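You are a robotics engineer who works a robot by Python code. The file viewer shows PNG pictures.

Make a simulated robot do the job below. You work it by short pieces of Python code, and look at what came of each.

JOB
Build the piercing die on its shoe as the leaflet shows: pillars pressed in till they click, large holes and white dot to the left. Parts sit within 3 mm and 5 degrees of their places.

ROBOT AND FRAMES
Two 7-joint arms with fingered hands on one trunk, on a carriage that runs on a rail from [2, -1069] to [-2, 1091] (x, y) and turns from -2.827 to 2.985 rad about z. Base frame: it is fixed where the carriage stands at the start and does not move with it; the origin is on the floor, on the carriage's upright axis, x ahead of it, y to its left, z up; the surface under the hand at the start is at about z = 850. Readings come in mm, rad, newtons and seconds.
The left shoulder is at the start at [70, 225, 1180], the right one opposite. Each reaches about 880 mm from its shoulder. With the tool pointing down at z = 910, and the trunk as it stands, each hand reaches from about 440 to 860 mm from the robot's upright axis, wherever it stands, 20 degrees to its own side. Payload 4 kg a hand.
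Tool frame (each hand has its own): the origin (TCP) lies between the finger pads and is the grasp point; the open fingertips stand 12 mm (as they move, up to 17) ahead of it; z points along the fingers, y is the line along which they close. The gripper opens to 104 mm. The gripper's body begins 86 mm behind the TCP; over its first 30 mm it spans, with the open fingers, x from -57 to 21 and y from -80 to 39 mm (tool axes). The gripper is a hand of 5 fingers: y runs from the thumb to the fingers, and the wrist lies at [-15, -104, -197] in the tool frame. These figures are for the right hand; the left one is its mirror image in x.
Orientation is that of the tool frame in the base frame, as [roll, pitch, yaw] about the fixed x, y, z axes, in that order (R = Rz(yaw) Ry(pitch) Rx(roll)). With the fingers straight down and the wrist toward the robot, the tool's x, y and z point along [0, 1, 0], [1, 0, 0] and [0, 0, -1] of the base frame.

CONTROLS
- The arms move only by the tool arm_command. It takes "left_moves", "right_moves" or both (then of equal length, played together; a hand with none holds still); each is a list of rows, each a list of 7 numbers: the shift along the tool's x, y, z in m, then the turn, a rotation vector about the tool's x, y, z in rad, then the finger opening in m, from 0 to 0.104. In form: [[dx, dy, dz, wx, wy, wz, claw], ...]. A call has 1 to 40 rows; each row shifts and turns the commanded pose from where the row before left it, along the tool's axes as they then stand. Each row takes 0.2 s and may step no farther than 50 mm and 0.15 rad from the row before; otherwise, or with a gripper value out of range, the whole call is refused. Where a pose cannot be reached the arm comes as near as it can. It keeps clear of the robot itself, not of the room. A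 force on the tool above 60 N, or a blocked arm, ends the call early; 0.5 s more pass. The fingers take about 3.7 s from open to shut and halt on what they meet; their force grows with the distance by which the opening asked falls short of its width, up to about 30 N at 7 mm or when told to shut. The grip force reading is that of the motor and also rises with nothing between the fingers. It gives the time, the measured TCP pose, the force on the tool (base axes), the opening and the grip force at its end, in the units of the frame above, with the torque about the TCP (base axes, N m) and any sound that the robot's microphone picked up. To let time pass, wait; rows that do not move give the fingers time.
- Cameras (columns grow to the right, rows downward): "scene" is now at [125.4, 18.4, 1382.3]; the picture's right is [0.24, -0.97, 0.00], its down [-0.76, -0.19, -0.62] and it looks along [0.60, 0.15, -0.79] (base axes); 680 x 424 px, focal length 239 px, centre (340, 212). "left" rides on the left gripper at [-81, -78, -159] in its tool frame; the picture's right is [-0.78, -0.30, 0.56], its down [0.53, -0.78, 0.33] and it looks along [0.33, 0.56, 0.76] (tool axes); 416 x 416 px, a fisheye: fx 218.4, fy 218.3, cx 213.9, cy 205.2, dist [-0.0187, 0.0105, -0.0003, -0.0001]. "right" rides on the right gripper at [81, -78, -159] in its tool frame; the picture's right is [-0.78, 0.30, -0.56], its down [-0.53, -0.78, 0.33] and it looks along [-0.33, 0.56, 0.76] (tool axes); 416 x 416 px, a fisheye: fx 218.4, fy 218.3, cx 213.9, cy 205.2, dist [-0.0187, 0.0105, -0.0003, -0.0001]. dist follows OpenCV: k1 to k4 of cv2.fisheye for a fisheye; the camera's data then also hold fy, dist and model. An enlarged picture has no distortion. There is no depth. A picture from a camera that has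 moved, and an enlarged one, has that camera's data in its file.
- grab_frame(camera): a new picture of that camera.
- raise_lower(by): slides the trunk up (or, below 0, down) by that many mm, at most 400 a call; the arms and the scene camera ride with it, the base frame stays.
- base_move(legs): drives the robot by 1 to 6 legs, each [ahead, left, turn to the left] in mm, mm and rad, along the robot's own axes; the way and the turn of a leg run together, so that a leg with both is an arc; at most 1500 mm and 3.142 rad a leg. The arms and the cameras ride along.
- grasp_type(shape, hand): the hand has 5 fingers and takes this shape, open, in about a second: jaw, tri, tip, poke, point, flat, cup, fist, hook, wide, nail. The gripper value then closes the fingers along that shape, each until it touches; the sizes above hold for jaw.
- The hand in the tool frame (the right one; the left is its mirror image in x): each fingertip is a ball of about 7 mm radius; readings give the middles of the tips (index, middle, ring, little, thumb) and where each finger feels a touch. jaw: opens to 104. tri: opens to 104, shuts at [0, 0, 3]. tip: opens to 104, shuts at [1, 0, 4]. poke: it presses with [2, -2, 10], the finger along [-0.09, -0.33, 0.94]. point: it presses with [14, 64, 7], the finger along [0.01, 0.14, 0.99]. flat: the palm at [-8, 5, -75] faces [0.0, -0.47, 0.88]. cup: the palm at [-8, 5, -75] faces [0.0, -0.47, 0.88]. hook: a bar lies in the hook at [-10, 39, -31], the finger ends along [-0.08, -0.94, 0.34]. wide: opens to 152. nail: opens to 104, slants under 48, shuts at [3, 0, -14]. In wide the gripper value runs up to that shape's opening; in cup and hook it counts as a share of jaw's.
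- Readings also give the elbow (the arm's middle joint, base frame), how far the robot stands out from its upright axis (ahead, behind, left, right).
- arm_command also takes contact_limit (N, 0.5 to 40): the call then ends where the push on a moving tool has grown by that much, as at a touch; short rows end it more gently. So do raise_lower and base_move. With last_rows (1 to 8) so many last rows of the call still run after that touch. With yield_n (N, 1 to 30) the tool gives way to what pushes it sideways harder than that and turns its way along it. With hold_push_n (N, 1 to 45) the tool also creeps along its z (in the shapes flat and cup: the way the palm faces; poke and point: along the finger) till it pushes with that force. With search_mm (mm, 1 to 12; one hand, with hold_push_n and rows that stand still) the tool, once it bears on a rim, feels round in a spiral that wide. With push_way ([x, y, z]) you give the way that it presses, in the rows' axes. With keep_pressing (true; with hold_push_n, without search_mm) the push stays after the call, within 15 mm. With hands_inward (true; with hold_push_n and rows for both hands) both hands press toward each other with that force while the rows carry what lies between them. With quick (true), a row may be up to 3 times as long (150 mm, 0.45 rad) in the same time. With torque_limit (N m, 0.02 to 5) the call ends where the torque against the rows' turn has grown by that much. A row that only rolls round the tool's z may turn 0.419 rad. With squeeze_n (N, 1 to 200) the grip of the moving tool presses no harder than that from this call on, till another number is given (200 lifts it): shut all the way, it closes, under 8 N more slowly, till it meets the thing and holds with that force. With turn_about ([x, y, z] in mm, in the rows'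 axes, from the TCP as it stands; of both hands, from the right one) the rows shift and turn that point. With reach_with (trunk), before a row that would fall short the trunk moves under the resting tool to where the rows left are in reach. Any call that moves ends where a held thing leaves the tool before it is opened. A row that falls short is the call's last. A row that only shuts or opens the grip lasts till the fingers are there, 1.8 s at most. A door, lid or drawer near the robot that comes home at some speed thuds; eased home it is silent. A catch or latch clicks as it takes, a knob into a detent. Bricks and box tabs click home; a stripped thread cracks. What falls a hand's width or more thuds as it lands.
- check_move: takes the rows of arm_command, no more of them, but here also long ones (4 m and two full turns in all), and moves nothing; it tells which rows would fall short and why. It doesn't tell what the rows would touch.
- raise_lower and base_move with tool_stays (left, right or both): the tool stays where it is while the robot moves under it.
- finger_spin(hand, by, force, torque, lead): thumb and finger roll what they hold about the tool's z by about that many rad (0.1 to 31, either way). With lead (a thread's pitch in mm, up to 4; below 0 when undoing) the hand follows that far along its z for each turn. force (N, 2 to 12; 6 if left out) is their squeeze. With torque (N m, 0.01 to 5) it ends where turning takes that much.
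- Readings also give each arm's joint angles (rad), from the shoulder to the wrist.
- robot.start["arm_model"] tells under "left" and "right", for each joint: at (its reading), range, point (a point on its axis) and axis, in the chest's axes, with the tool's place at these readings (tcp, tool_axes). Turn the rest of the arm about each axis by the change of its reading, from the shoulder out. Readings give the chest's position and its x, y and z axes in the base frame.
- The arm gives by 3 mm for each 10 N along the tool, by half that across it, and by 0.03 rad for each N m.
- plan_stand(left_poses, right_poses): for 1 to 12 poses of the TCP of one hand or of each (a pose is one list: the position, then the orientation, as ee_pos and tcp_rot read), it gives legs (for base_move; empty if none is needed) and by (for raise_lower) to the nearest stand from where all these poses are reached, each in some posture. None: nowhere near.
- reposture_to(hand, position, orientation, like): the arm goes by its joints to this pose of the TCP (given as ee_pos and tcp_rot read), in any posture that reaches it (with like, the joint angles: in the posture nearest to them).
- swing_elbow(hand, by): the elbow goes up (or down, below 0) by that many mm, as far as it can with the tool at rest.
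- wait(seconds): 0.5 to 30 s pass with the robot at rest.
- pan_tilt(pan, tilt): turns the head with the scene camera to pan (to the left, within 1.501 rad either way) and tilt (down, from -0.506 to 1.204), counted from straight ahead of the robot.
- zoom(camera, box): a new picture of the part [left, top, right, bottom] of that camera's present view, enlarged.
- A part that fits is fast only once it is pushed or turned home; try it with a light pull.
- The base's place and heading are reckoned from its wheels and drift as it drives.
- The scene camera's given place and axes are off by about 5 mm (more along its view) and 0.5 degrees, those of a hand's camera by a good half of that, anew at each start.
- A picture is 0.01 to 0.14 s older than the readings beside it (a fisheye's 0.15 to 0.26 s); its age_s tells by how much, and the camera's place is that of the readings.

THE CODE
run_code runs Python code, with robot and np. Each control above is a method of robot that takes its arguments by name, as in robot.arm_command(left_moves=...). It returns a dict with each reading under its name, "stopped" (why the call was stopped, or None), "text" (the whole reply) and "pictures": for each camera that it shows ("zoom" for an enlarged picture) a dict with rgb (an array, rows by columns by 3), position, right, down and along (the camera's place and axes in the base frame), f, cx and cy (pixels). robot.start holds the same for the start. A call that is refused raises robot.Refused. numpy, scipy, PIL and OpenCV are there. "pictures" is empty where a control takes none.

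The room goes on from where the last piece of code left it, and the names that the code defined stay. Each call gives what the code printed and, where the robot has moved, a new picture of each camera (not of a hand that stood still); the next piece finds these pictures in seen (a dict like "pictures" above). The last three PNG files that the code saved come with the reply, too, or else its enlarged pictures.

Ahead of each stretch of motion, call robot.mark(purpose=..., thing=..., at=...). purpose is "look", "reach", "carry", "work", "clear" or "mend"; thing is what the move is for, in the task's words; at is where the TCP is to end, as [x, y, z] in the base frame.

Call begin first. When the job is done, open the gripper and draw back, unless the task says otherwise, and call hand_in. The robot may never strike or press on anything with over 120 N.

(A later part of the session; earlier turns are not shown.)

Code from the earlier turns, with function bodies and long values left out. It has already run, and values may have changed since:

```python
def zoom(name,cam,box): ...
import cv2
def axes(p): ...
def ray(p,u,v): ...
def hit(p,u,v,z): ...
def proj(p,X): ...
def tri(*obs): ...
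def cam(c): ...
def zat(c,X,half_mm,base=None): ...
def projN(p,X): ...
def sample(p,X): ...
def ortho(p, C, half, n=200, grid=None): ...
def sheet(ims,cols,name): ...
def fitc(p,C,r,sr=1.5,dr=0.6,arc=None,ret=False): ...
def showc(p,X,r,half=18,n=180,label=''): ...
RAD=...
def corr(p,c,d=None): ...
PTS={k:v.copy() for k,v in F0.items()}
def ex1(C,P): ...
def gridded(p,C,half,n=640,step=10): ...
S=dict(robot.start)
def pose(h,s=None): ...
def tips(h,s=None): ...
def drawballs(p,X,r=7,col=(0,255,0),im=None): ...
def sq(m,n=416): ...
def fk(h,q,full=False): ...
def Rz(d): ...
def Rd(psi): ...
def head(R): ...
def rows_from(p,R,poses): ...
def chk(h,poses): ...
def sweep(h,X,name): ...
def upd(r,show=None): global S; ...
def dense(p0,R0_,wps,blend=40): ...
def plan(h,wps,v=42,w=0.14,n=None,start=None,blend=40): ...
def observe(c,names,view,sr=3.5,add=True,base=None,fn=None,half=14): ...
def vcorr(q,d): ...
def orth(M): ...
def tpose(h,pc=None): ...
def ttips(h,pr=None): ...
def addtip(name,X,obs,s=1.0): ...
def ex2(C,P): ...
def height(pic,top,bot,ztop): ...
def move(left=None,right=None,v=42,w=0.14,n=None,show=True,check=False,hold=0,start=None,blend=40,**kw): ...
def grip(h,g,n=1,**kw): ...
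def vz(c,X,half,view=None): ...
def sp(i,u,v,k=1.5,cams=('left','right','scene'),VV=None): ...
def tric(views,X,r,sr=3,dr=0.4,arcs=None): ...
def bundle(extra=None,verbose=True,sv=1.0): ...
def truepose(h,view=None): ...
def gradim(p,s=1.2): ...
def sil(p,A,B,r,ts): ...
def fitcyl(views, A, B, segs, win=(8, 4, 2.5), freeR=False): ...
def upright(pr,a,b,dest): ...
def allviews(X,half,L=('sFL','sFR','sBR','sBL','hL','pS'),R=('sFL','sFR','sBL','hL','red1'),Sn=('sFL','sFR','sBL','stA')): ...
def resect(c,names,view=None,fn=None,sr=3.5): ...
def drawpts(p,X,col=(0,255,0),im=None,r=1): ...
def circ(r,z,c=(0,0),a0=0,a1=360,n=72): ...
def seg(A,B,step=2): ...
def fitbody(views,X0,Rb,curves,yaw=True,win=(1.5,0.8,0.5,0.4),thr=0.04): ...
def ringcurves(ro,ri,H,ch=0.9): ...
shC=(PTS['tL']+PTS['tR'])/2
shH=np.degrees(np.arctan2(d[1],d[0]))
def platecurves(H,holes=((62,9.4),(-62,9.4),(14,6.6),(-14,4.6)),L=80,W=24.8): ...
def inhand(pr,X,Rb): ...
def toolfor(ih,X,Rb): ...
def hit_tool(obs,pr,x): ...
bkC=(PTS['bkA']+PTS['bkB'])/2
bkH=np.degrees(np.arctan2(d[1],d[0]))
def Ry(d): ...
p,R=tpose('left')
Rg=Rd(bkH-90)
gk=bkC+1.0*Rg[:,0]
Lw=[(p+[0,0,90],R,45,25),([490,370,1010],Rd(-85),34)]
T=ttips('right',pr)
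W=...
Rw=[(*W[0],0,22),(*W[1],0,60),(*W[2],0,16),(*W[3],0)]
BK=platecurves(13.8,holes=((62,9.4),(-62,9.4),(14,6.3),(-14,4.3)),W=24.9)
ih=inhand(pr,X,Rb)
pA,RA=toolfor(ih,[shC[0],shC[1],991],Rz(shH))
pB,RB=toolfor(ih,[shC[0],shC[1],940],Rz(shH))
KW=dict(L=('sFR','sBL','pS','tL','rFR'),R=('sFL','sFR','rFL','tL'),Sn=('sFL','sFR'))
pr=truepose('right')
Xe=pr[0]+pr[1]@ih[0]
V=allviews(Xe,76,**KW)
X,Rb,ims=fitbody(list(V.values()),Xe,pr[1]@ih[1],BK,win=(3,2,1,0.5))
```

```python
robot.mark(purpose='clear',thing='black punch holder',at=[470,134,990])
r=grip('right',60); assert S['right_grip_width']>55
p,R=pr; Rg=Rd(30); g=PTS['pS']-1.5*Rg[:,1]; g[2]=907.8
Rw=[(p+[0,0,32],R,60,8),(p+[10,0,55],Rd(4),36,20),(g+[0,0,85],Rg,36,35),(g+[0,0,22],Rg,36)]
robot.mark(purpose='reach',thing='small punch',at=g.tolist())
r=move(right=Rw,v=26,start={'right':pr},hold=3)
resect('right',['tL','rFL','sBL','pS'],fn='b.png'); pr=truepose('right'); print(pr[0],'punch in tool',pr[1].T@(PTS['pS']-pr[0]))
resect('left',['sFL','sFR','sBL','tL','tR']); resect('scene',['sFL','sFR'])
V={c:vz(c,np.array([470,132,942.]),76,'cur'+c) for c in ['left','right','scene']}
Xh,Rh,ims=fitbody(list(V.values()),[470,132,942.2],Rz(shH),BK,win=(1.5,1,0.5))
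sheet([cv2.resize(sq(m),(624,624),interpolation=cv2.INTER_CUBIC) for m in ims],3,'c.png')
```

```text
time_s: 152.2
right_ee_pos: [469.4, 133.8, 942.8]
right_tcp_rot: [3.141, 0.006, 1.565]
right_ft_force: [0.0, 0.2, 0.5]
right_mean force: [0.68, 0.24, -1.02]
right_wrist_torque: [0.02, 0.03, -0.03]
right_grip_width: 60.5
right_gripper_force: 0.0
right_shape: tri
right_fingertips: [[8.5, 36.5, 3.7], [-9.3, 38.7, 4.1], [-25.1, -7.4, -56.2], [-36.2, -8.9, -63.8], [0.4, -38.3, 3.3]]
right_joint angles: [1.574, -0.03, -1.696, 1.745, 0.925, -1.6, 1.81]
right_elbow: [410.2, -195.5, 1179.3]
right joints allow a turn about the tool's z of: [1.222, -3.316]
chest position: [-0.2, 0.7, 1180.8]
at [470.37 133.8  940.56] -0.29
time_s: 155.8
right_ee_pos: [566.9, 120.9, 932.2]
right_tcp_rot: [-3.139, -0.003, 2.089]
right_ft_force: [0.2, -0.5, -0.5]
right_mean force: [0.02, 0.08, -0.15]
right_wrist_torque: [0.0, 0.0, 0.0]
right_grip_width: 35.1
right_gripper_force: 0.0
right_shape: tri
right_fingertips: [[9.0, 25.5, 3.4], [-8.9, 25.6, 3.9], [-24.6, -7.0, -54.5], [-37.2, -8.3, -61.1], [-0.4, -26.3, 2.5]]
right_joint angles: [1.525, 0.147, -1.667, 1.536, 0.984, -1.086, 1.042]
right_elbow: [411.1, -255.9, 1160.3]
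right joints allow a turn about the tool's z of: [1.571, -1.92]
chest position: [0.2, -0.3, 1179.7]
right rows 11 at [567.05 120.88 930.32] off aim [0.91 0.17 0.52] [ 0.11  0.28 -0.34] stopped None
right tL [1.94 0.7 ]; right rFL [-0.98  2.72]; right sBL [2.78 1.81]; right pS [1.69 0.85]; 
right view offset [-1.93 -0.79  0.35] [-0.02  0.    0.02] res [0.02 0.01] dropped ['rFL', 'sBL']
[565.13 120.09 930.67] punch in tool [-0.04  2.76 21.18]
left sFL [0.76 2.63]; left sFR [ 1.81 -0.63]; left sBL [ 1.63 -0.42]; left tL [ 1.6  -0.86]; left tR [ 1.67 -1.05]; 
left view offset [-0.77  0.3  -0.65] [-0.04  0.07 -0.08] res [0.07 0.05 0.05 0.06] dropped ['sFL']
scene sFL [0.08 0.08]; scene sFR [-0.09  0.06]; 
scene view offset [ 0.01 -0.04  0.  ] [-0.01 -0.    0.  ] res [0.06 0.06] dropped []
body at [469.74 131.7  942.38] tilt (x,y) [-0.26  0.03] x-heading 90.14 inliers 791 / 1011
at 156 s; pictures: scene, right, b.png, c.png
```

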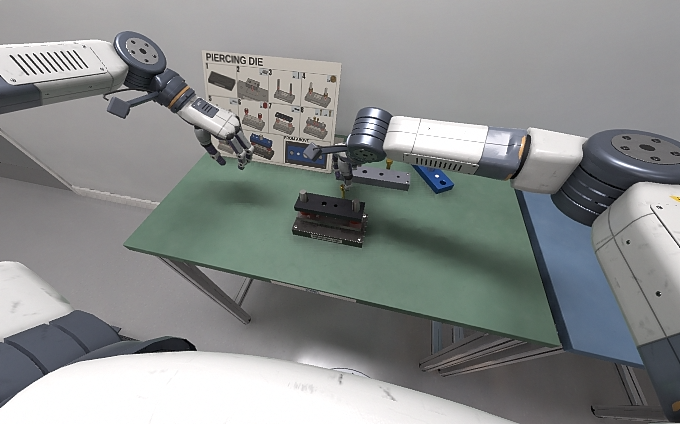

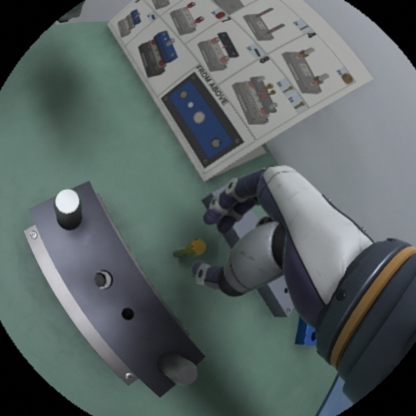

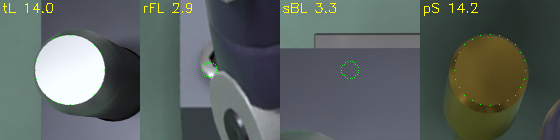

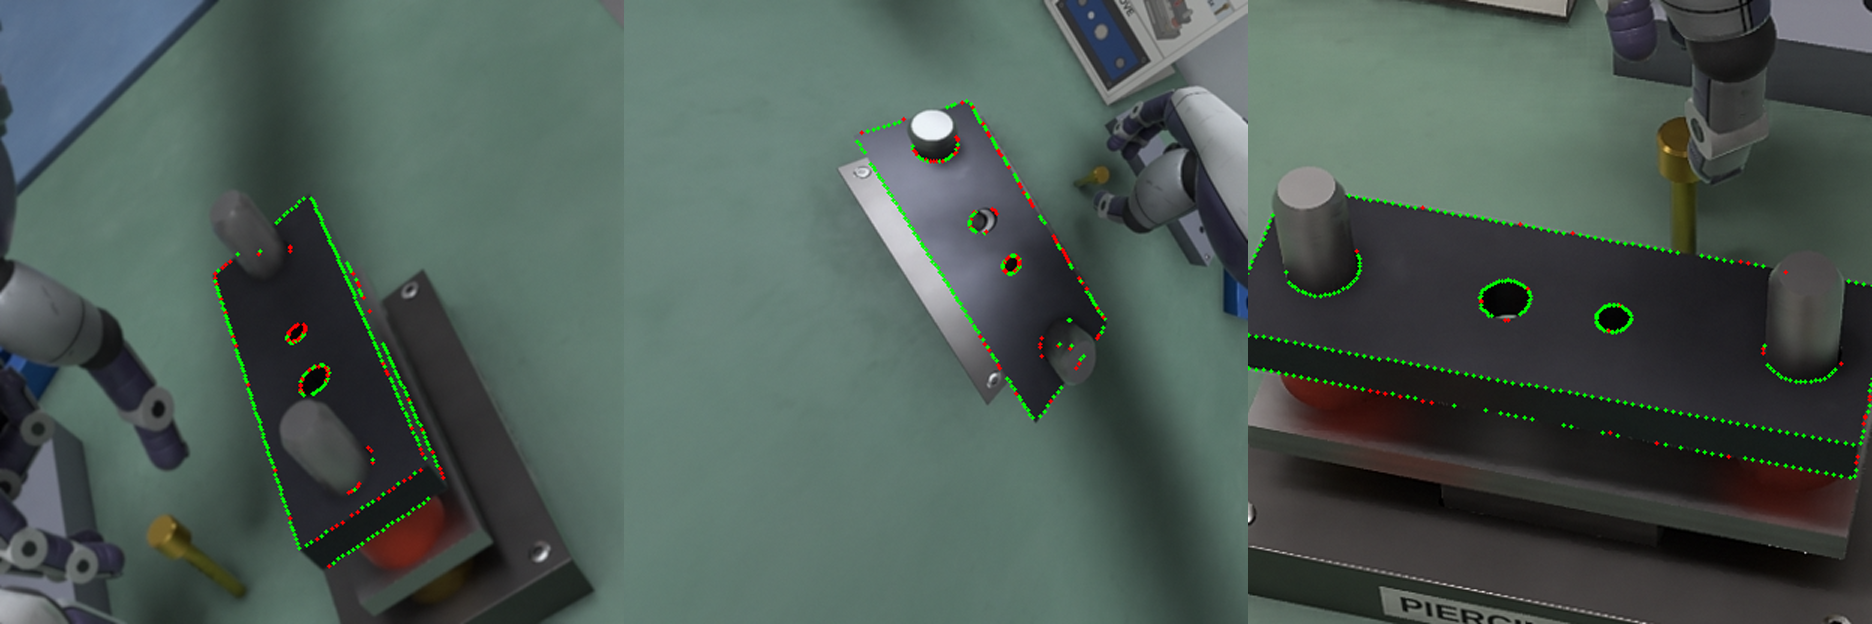

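```python
PTS['kL']=Xh+14*Rh[:,0]; PTS['kS']=Xh-14*Rh[:,0]; RAD['kL']=6.3; RAD['kS']=4.3
resect('right',['tL','kL','kS','pS','sFL']); pr=truepose('right')
r=move(right=[(g,Rg,30)],v=8,start={'right':pr},hold=3)
resect('right',['tL','kL','kS','pS','sFL']); pr=truepose('right'); print(pr[0],'punch in tool',pr[1].T@(PTS['pS']-pr[0]))
resect('left',['sFR','sBL','tL','tR','pS'])
T=ttips('right',pr)
sheet([sq(drawballs(vz(c,g-[0,0,8],32,'cur'+c),T)) for c in ['left','right','scene']],3,'c.png')
```

```text
right tL [1.94 0.7 ]; right kL [1.92 0.91]; right kS [1.92 1.01]; right pS [1.69 0.85]; right sFL [2.06 0.85]; 
right view offset [-1.91 -0.82  0.42] [-0.03  0.02  0.05] res [0.02 0.02 0.04 0.04 0.02] dropped []
time_s: 157.7
right_ee_pos: [567.2, 119.8, 907.5]
right_tcp_rot: [3.138, -0.001, 2.098]
right_ft_force: [0.5, 0.1, -0.1]
right_mean force: [-0.2, -0.08, 0.03]
right_wrist_torque: [-0.03, 0.0, 0.01]
right_grip_width: 26.8
right_gripper_force: 0.2
right_shape: tri
right_fingertips: [[8.9, 22.3, 3.5], [-9.3, 21.8, 3.2], [-24.7, -6.5, -55.9], [-35.6, -7.7, -61.6], [0.5, -22.6, 2.6]]
right_joint angles: [1.484, 0.147, -1.686, 1.524, 0.934, -1.052, 1.047]
right_elbow: [409.5, -254.2, 1149.4]
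right joints allow a turn about the tool's z of: [1.571, -1.92]
chest position: [0.2, -0.3, 1179.7]
right rows 6 at [567.85 120.26 907.13] off aim [ 1.71 -0.44 -0.67] [ 0.09 -0.2   0.16] stopped None
right tL [0.63 0.44]; right kL [0.63 0.74]; right kS [0.63 0.8 ]; right pS [0.42 0.57]; right sFL [0.89 0.46]; 
right view offset [-0.59 -0.76  0.51] [0.04 0.05 0.06] res [0.02 0.06 0.02 0.05 0.02] dropped []
[567.17 119.72 907.54] punch in tool [ 1.37  1.12 -1.95]
left sFR [ 1.84 -0.67]; left sBL [ 1.67 -0.48]; left tL [ 1.6  -0.84]; left tR [ 1.71 -1.1 ]; left pS [ 2.   -0.78]; 
left view offset [-0.77  0.32 -0.53] [-0.02  0.08 -0.08] res [0.07 0.04 0.03 0.05 0.01] dropped []
at 158 s; pictures: scene, right, c.png
```

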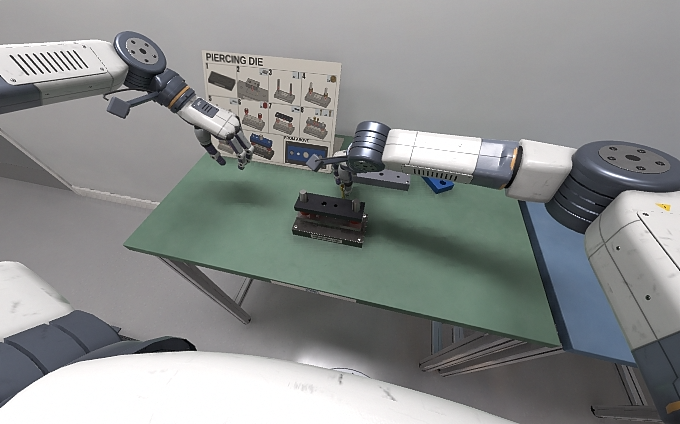

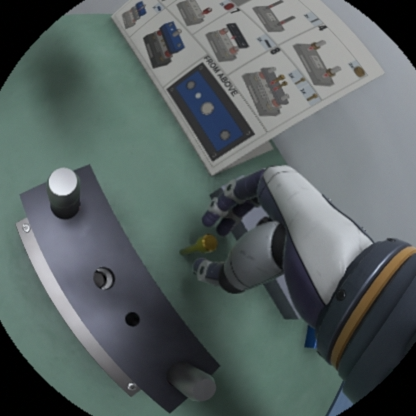

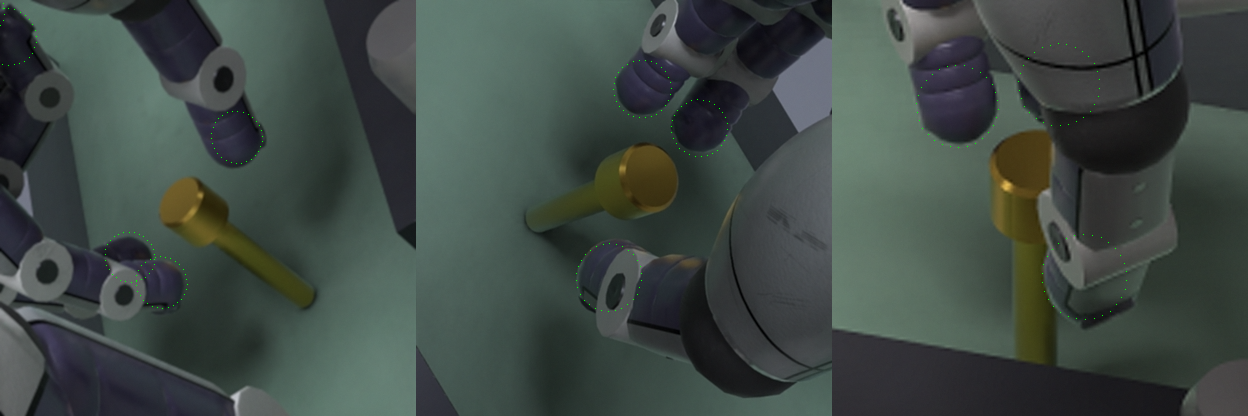

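```python
r=upd(robot.arm_command(right_moves=[[0.0011,-0.0002,0,0,0,0,0.0]]+[[0,0,0,0,0,0,0.0]]*5,squeeze_n=6),'right')
for i in range(3):
    if S['right_gripper_force']<4.5: r=grip('right',0,n=2)
sheet([sq(vz(c,g-[0,0,14],36,'cur'+c)['rgb']) for c in ['left','right','scene']],3,'c.png')
```

```text
time_s: 159.4
right_ee_pos: [567.8, 121.1, 907.4]
right_tcp_rot: [3.138, -0.001, 2.098]
right_ft_force: [0.2, 0.0, -0.9]
right_mean force: [0.15, -0.1, -0.13]
right_wrist_torque: [-0.04, -0.02, 0.05]
right_grip_width: 6.0
right_gripper_force: 5.3
right_shape: tri
right_fingertips: [[9.7, 11.1, 5.6], [-9.4, 12.9, 4.3], [-24.5, -6.7, -61.1], [-36.5, -6.5, -67.4], [-1.6, -11.0, 3.5]]
right_touch: [[5.9, 7.0, 4.8], [-4.9, 8.0, 3.1], -, -, [-0.4, -6.1, 4.8]]
right_joint angles: [1.482, 0.143, -1.686, 1.524, 0.934, -1.054, 1.047]
right_elbow: [406.6, -254.1, 1148.9]
right joints allow a turn about the tool's z of: [1.571, -1.92]
chest position: [0.3, -0.3, 1179.7]
at 159 s; pictures: scene, right, c.png
```

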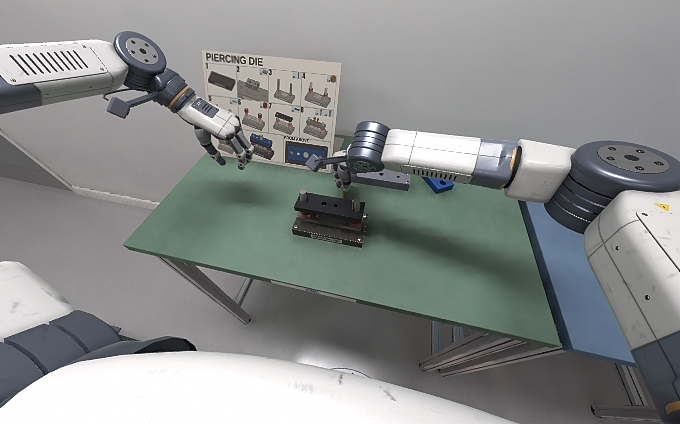

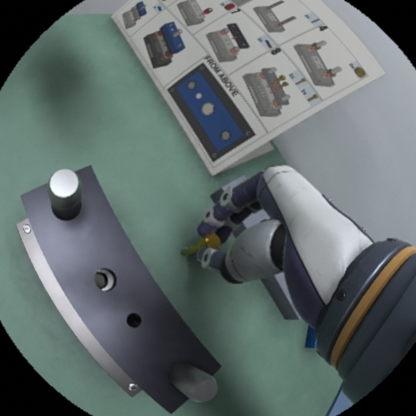

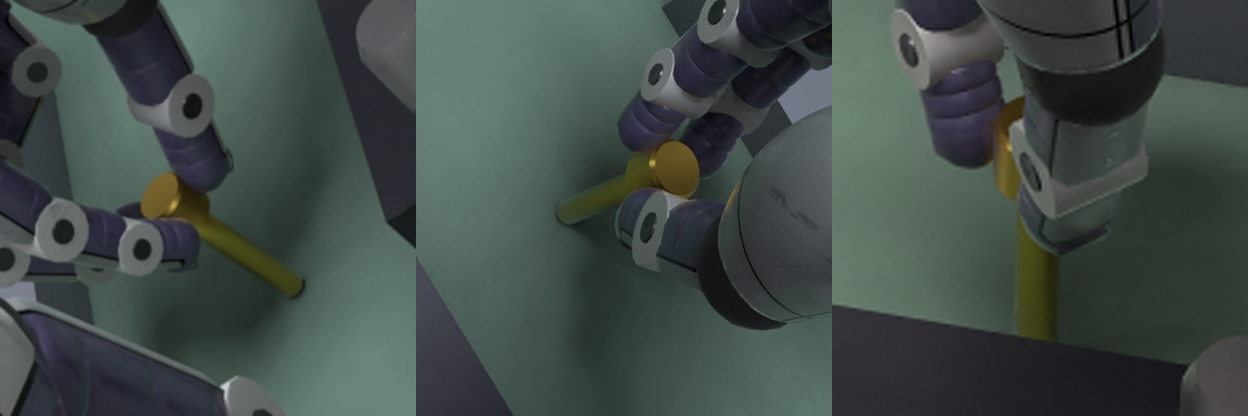

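```python
resect('right',['tL','kL','kS','sFL']); pr=truepose('right'); p,R=pr; k=PTS['kS']; o=-2*Rg[:,1]
Rw=[(p+[0,0,120],R,0,35),(k+o+[0,0,85],Rg,0,20),(k+o+[0,0,63],Rg,0)]
robot.mark(purpose='carry',thing='small punch',at=[k[0],k[1],954])
r=move(right=Rw,v=28,start={'right':pr},hold=3)
KW=dict(L=('sFR','sBL','tL','tR','kL'),R=('sFL','sFR','tL','kL','rFL'),Sn=('sFL','sFR'))
V=allviews(k+[0,0,30],34,**KW)
pr=truepose('right'); print(pr[0])
sheet([cv2.resize(sq(V[c]['rgb']),(624,624),interpolation=cv2.INTER_CUBIC) for c in V],3,'c.png')
```

```text
right tL [ 1.54 -0.57]; right kL [ 1.5  -0.32]; right kS [ 1.45 -0.3 ]; right sFL [ 1.56 -0.4 ]; 
right view offset [-1.55  0.43  0.32] [-0.03 -0.01  0.03] res [0.05 0.04 0.03 0.02] dropped []
time_s: 162.3
right_ee_pos: [468.7, 116.6, 1005.2]
right_tcp_rot: [-3.14, 0.004, 2.1]
right_ft_force: [-0.5, 0.0, 0.2]
right_mean force: [-0.02, -0.06, -0.42]
right_wrist_torque: [-0.01, 0.0, -0.02]
right_grip_width: 6.4
right_gripper_force: 6.0
right_shape: tri
right_fingertips: [[9.7, 11.1, 5.6], [-9.4, 12.9, 4.3], [-24.9, -4.2, -64.4], [-36.9, -4.9, -69.9], [0.0, -11.1, 2.6]]
right_touch: [[6.1, 7.0, 4.3], [-5.4, 9.5, 3.5], -, -, [-1.2, -6.4, 3.4]]
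right_joint angles: [1.651, 0.185, -1.583, 1.881, 1.04, -1.321, 1.253]
right_elbow: [407.8, -269.3, 1209.1]
right joints allow a turn about the tool's z of: [1.92, -2.967]
chest position: [0.7, -0.9, 1180.8]
right rows 11 at [ 468.68  117.59 1005.04] off aim [ 0.64  0.88 -0.35] [-0.24  0.15  0.18] stopped None
left sFR [ 2.14 -0.7 ]; left sBL [ 1.99 -0.49]; left tL [ 1.93 -0.77]; left tR [-1.55  4.46]; left kL [ 2.02 -0.84]; 
left view offset [-1.23  0.37 -0.47] [-0.02  0.05 -0.09] res [0.04 0.02 0.   0.04] dropped ['tR']
right sFL [0.21 1.13]; right sFR [0.02 1.09]; right tL [0.37 0.96]; right kL [0.3  0.99]; right rFL [0.55 3.28]; 
right view offset [-0.37 -0.79 -0.23] [-0.07 -0.05  0.04] res [0.03 0.05 0.03 0.05] dropped ['rFL']
scene sFL [0.13 0.02]; scene sFR [0.06 0.04]; 
scene view offset [-0.05 -0.02 -0.  ] [-0.  0.  0.] res [0.03 0.03] dropped []
[ 468.47  116.69 1004.94]
at 162 s; pictures: scene, right, c.png
```

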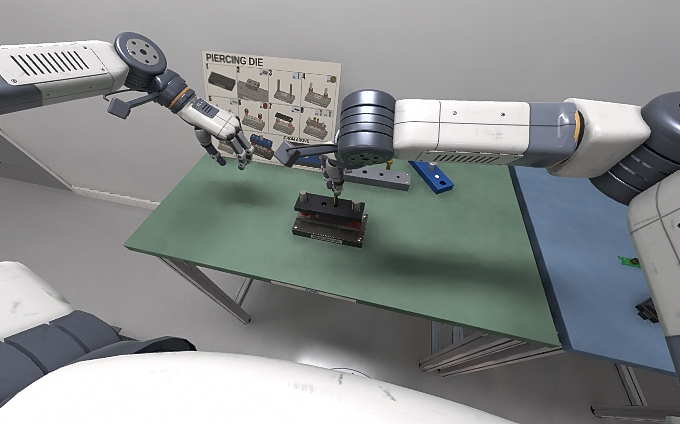

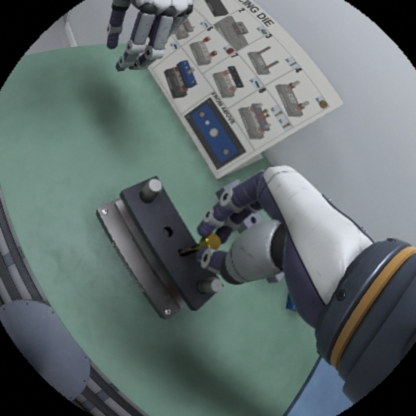

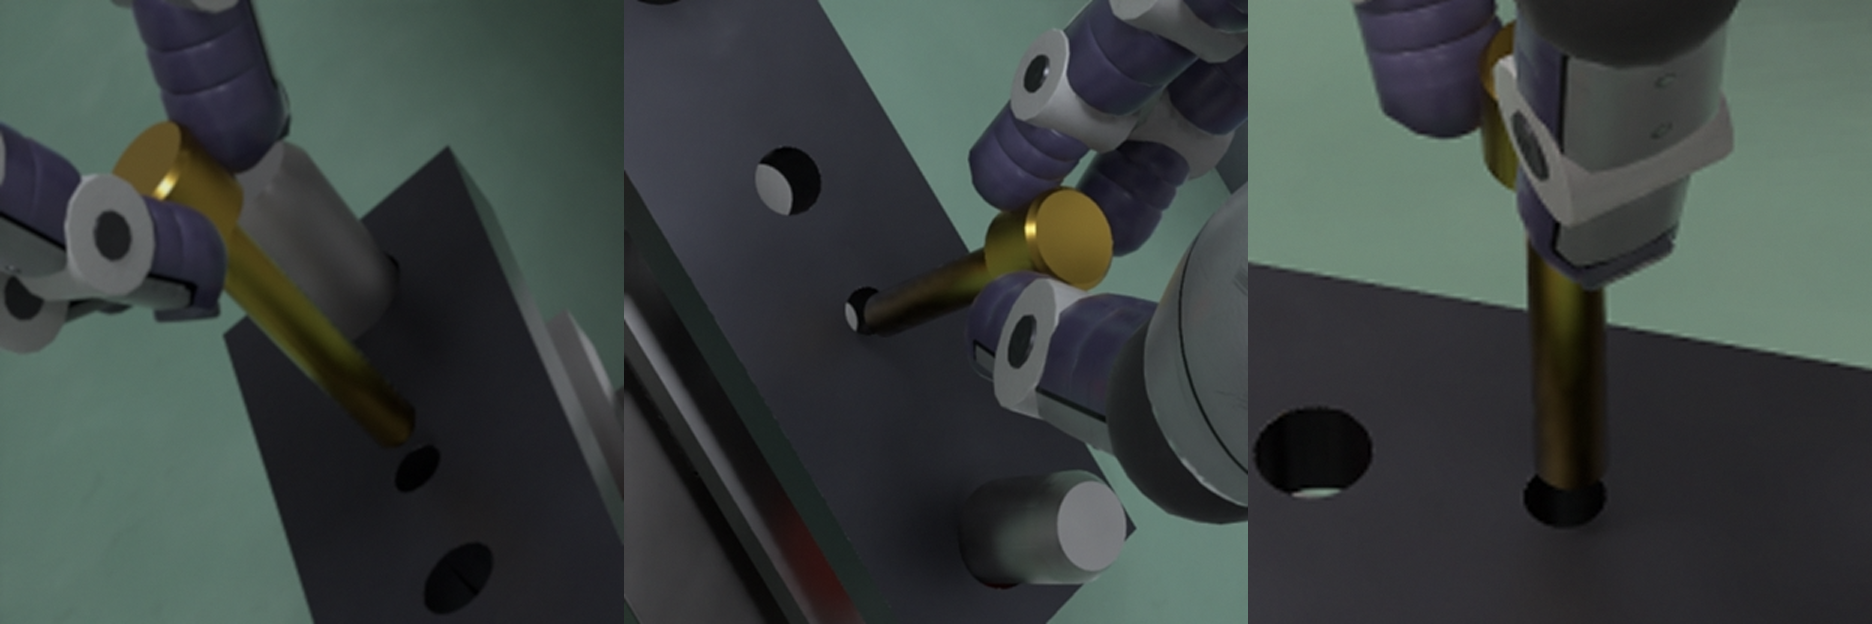

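```python
top=tri(sp(0,146,158),sp(1,1075,235)); bot=tri(sp(0,397,429),sp(1,878,313),sp(2,1570,473)); print(top,bot)
a,b,ims=fitcyl(list(V.values()),bot[0],top[0],[(3,44,3.85),(48,57,7.9)],win=(10,6,3,2.5))
print('off hole',a-k, 'in tool',pr[1].T@(a-pr[0]),pr[1].T@(b-pr[0]))
print(fitc(V['left'],k,4.3),fitc(V['scene'],k,4.3,arc=(110,280)))
sheet([cv2.resize(sq(m),(624,624),interpolation=cv2.INTER_CUBIC) for m in ims],3,'c.png')
```

```text
(array([ 470.92,  117.93, 1008.76]), array([0.39, 0.39])) (array([468.09, 116.77, 949.34]), array([0.55, 0.5 , 0.46]))
lower [468.49 116.52 949.34] upper [ 472.23  117.37 1008.76] tilt deg (x,y) [3.59 0.82] radii [np.float64(3.85), np.float64(7.9)] inliers 170 / 211
off hole [-1.28 -1.18  6.95] in tool [ 0.05  0.17 55.6 ] [-1.31  3.57 -3.83]
(array([469.85, 117.49, 942.39]), np.float64(4.216666666666667)) (array([470.02, 117.72, 942.39]), np.float64(4.404166666666667))
at 162 s; pictures: c.png
```

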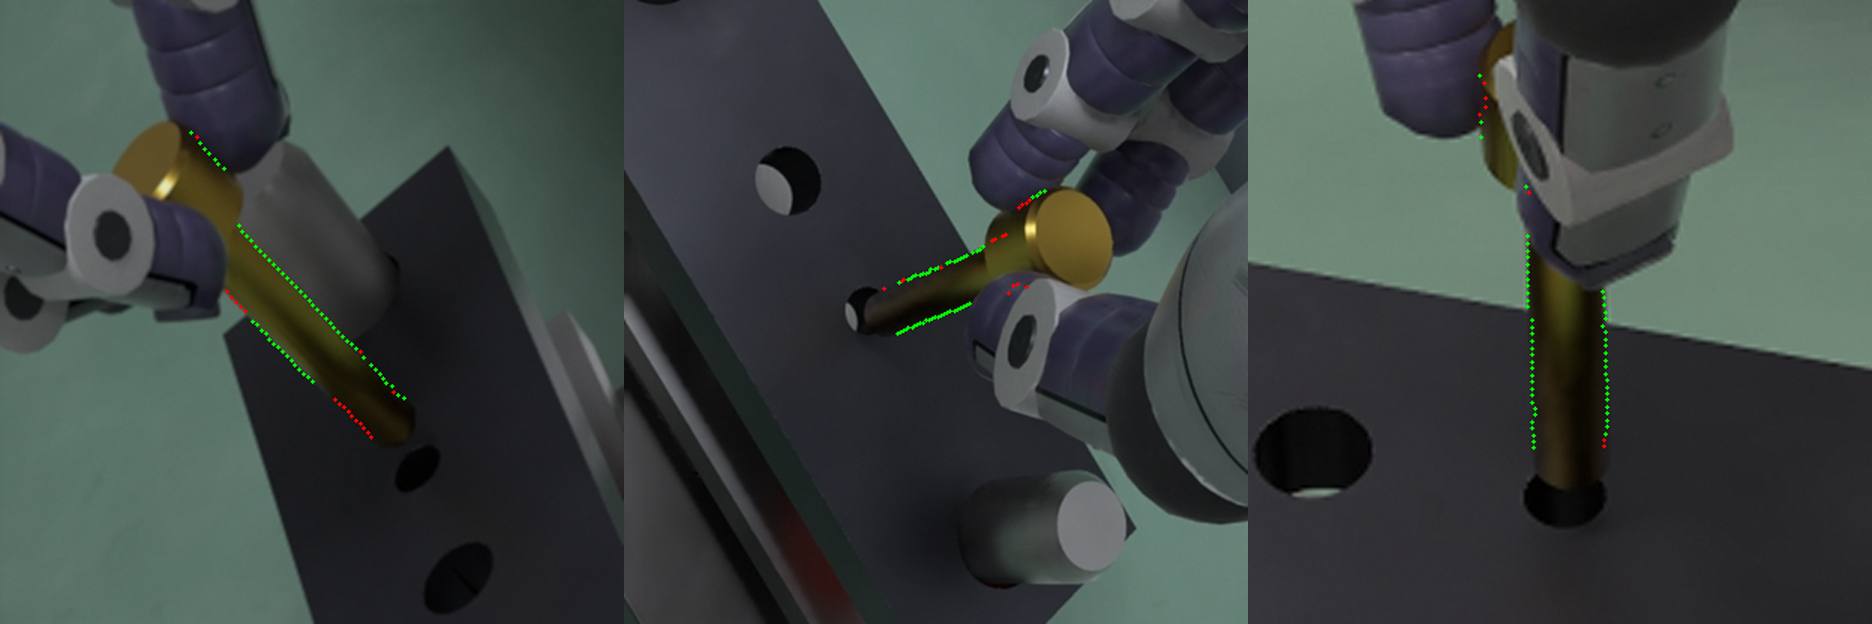

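```python
b=0.6*b+0.4*top[0]
aT=pr[1].T@(a-pr[0]); bT=pr[1].T@(b-pr[0]); k=PTS['kS']+[0.1,-0.05,0]
p2,R2=upright(pr,a,b,[k[0],k[1],945.6])
r=move(right=[(p2,R2,0)],v=3,w=0.025,start={'right':pr},hold=3)
V=allviews(k+[0,0,28],34,**KW)
pr=truepose('right'); print('true',pr[0],'aim',p2)
a,b,ims=fitcyl(list(V.values()),pr[0]+pr[1]@aT,pr[0]+pr[1]@bT,[(3,44,3.85),(48,57,7.9)],win=(10,6,3,2.5))
print('off hole',a-k, 'in tool',pr[1].T@(a-pr[0]),pr[1].T@(b-pr[0]))
sheet([cv2.resize(sq(m),(624,624),interpolation=cv2.INTER_CUBIC) for m in ims],3,'c.png')
```

```text
time_s: 164.0
right_ee_pos: [466.7, 117.3, 1002.0]
right_tcp_rot: [3.091, 0.013, 2.097]
right_ft_force: [-0.9, 0.8, 0.1]
right_mean force: [-0.23, -0.23, -0.48]
right_wrist_torque: [0.03, -0.01, 0.0]
right_grip_width: 6.4
right_gripper_force: 6.1
right_shape: tri
right_fingertips: [[9.7, 11.1, 5.6], [-9.4, 12.9, 4.3], [-24.9, -4.2, -64.4], [-36.9, -4.9, -69.9], [0.0, -11.1, 2.6]]
right_touch: [[5.8, 7.1, 3.8], [-5.3, 8.7, 4.2], -, -, [-1.3, -5.9, 3.3]]
right_joint angles: [1.642, 0.19, -1.6, 1.927, 0.958, -1.319, 1.306]
right_elbow: [405.7, -270.6, 1204.0]
right joints allow a turn about the tool's z of: [2.094, -3.316]
chest position: [0.6, -0.9, 1180.8]
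right rows 5 at [ 467.87  118.43 1000.76] off aim [ 1.01  1.62 -0.35] [0.22 0.16 0.01] stopped None
left sFR [ 1.86 -0.81]; left sBL [ 1.69 -0.56]; left tL [ 1.63 -0.96]; left tR [-4.88  2.17]; left kL [ 1.72 -0.99]; 
left view offset [-0.83  0.45 -0.64] [-0.03  0.05 -0.1 ] res [0.05 0.03 0.02 0.04] dropped ['tR']
right sFL [1.71 0.99]; right sFR [1.67 1.11]; right tL [1.71 0.82]; right kL [1.69 0.9 ]; right rFL [ 1.05 -2.49]; 
right view offset [-1.7  -0.62  0.15] [-0.08  0.01 -0.  ] res [0.03 0.03 0.03 0.02] dropped ['rFL']
scene sFL [0.02 0.09]; scene sFR [-0.04  0.09]; 
scene view offset [ 0.01 -0.05  0.  ] [-0. -0.  0.] res [0.02 0.02] dropped []
true [ 466.14  117.61 1000.92] aim [ 466.86  116.81 1001.11]
lower [468.68 118.62 945.4 ] upper [ 469.78  118.4  1004.92] tilt deg (x,y) [ 1.06 -0.21] radii [np.float64(3.85), np.float64(7.9)] inliers 173 / 200
off hole [-1.2   0.97  3.02] in tool [ 0.24 -0.08 55.58] [-1.19  3.74 -3.8 ]
at 164 s; pictures: scene, right, c.png
```

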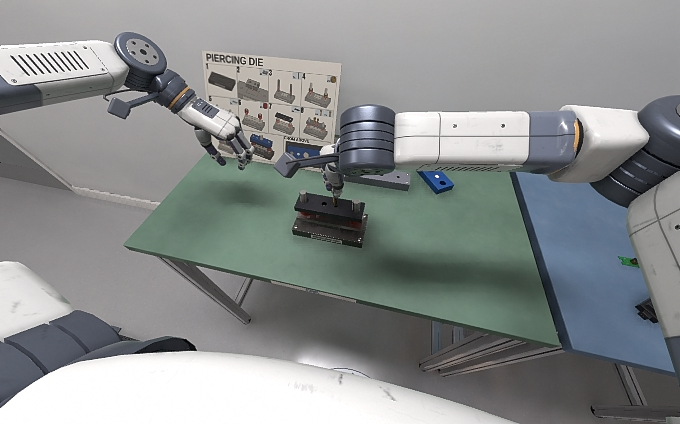

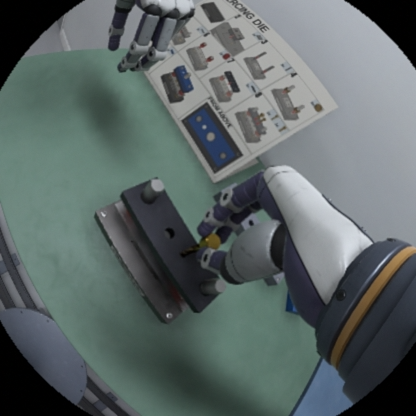

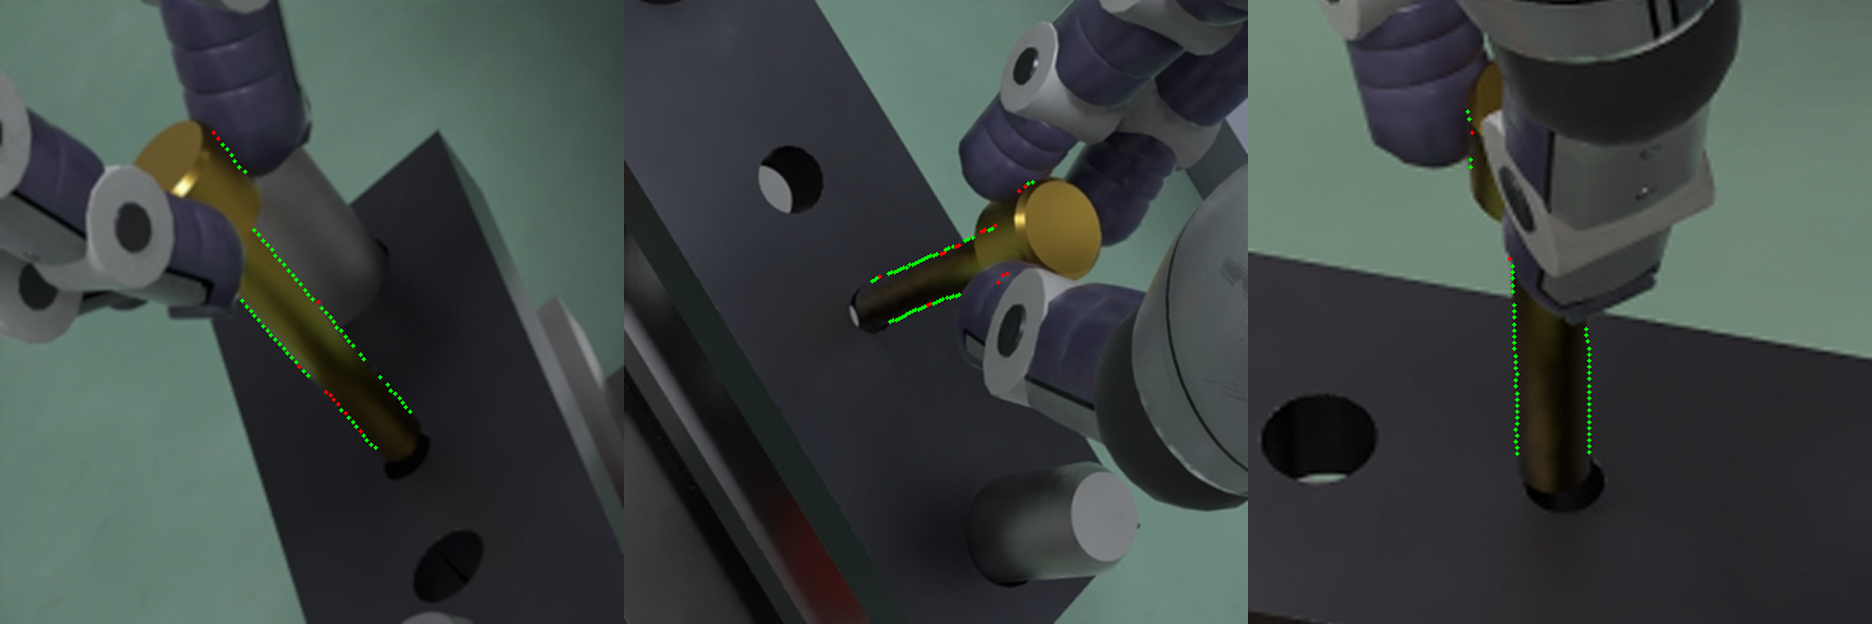

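```python
aT=pr[1].T@(a-pr[0]); bT=pr[1].T@(b-pr[0]); p,R=pr; dl=np.array([1.0,-0.85,0])
r=move(right=[(p+dl+[0,0,-0.5],R,0,0.4),(p+dl+[0,0,-11],R,0)],v=1.8,start={'right':pr},contact_limit=2.5,hold=2)
V=allviews(k+[0,0,24],34,**KW)
pr=truepose('right'); print('true',pr[0])
a,b,ims=fitcyl(list(V.values()),pr[0]+pr[1]@aT,pr[0]+pr[1]@bT,[(10,44,3.85),(48,57,7.9)],win=(10,6,3,2.5))
print('off hole',a-k, 'in tool',pr[1].T@(a-pr[0]),pr[1].T@(b-pr[0]))
sheet([cv2.resize(sq(m),(624,624),interpolation=cv2.INTER_CUBIC) for m in ims],3,'c.png')
```

```text
time_s: 166.6
right_ee_pos: [468.7, 115.1, 989.8]
right_tcp_rot: [3.091, 0.013, 2.097]
right_ft_force: [0.3, -0.2, -0.5]
right_mean force: [-0.05, 0.14, -0.66]
right_wrist_torque: [0.01, -0.03, -0.01]
right_grip_width: 6.4
right_gripper_force: 6.4
right_shape: tri
right_fingertips: [[8.9, 10.4, 4.4], [-9.4, 12.9, 4.3], [-24.9, -4.2, -64.4], [-36.9, -4.9, -69.9], [0.0, -11.1, 2.6]]
right_touch: [[6.7, 6.6, 3.3], [-5.2, 8.8, 4.3], -, -, [-1.7, -6.6, 2.4]]
right_joint angles: [1.634, 0.194, -1.627, 1.927, 0.937, -1.299, 1.316]
right_elbow: [406.0, -271.1, 1199.9]
right joints allow a turn about the tool's z of: [2.094, -3.491]
chest position: [0.6, -0.9, 1180.5]
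right rows 10 at [469.07 116.57 989.57] off aim [ 1.93 -0.19 -0.35] [-0.08  0.02 -0.02] stopped None
left sFR [ 1.84 -0.81]; left sBL [ 1.67 -0.56]; left tL [ 1.61 -0.92]; left tR [ 1.52 -2.14]; left kL [ 1.84 -0.98]; 
left view offset [-0.94  0.46 -0.6 ] [-0.03  0.03 -0.1 ] res [0.03 0.03 0.06 0.1 ] dropped ['tR']
right sFL [1.24 0.32]; right sFR [1.31 0.13]; right tL [1.37 0.39]; right kL [1.5 0.3]; right rFL [ 4.26 -3.65]; 
right view offset [-1.14 -0.29 -0.37] [ 0.01  0.01 -0.02] res [0.04 0.03 0.03 0.09] dropped ['rFL']
scene sFL [0.   0.04]; scene sFR [-0.08  0.  ]; 
scene view offset [ 0.03 -0.01 -0.01] [-0. -0.  0.] res [0.03 0.03] dropped []
true [467.9  116.28 989.18]
lower [469.85 117.88 933.66] upper [471.51 116.16 993.17] tilt deg (x,y) [ 1.59 -1.66] radii [np.float64(3.85), np.float64(7.9)] inliers 119 / 149
off hole [-0.02  0.23 -8.73] in tool [ 1.09 -0.23 55.56] [-1.96  3.25 -3.82]
at 167 s; pictures: scene, right, c.png
```

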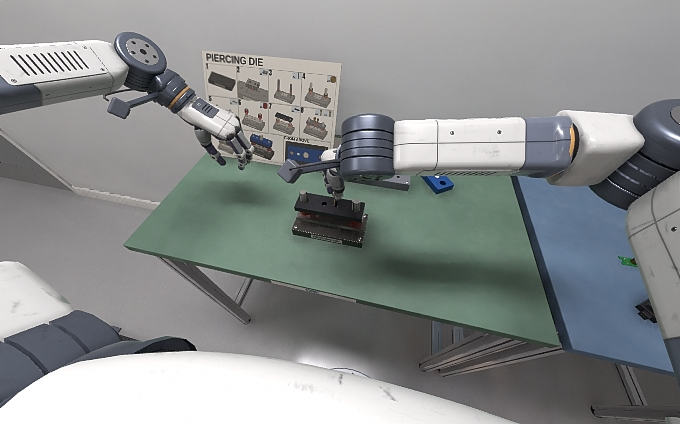

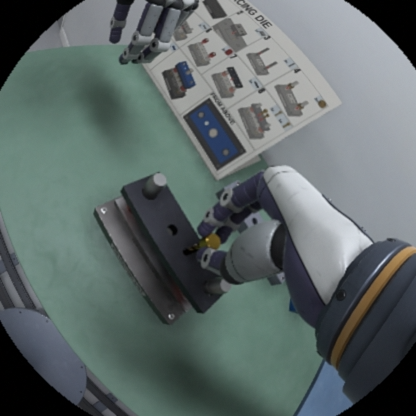

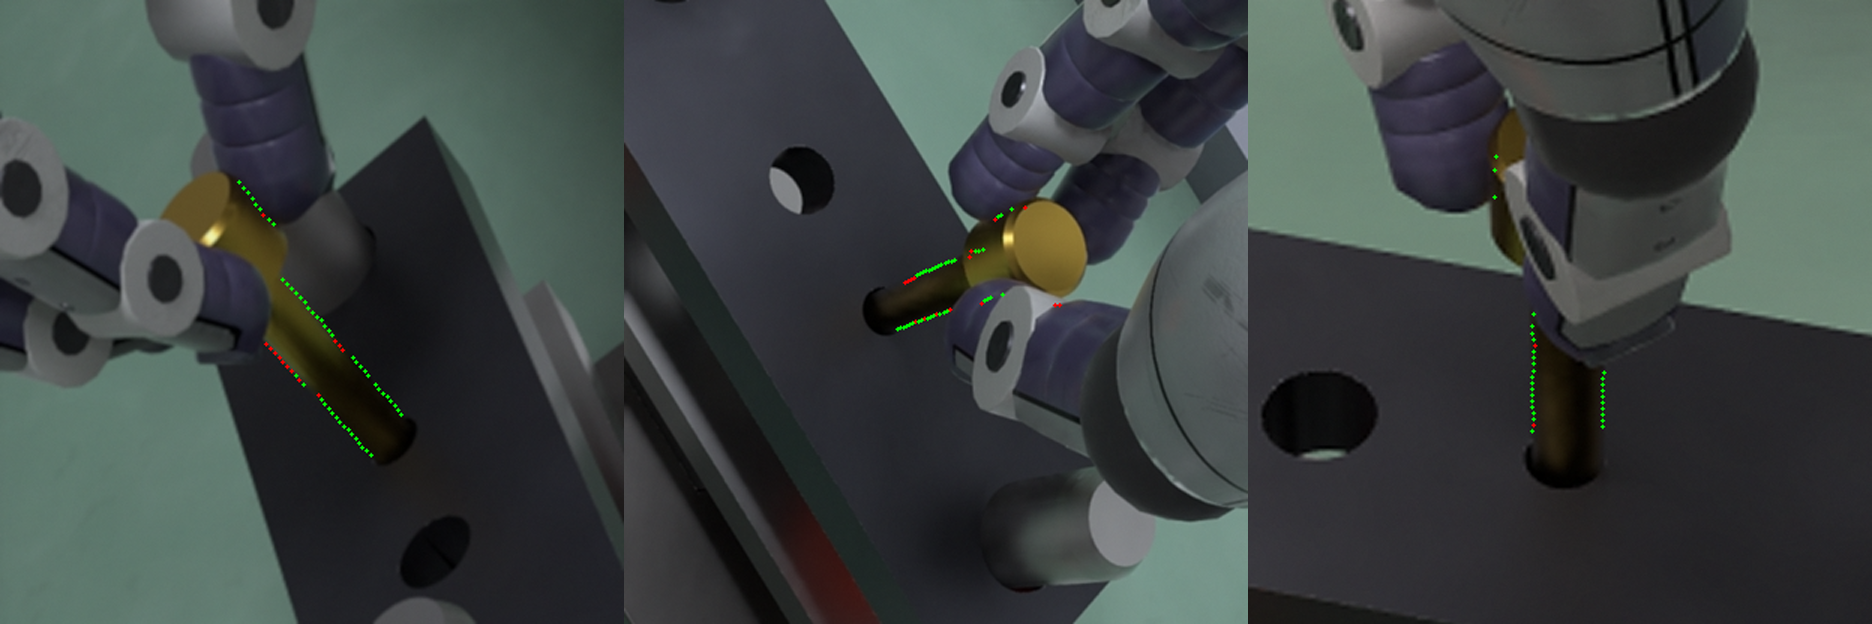

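```python
p,R=pr; dl=np.array([-1.4,1.2,0])
r=move(right=[(p+dl+[0,0,-6],R,0,2),(p+dl+[0,0,-36],R,0)],v=4,start={'right':pr},contact_limit=3,hold=2)
V={c:vz(c,k+[0,0,-5],42) for c in ['left','right','scene']}
sheet([cv2.resize(sq(V[c]['rgb']),(624,624),interpolation=cv2.INTER_CUBIC) for c in V],3,'c.png')
```

```text
time_s: 169.6
right_ee_pos: [466.9, 116.8, 954.3]
right_tcp_rot: [3.091, 0.013, 2.097]
right_ft_force: [0.8, -0.4, 3.0]
right_mean force: [-0.06, 0.42, 1.68]
right_wrist_torque: [0.02, 0.05, 0.0]
right_grip_width: 6.2
right_gripper_force: 5.7
right_shape: tri
right_fingertips: [[9.0, 10.9, 4.4], [-9.4, 12.9, 4.3], [-25.2, -4.0, -66.0], [-36.9, -4.9, -69.9], [-0.1, -10.8, 2.9]]
right_touch: [[5.0, 6.8, 4.2], [-6.3, 8.2, 3.4], -, -, [-0.1, -8.4, 7.0]]
right_joint angles: [1.569, 0.185, -1.674, 1.922, 0.852, -1.278, 1.344]
right_elbow: [408.0, -268.4, 1177.4]
right joints allow a turn about the tool's z of: [2.094, -3.665]
chest position: [0.4, -0.9, 1180.5]
right rows 12 at [467.61 118.46 955.23] off aim [1.11 0.98 2.06] [ 0.07 -0.11 -0.05] stopped None
at 170 s; pictures: scene, right, c.png
```

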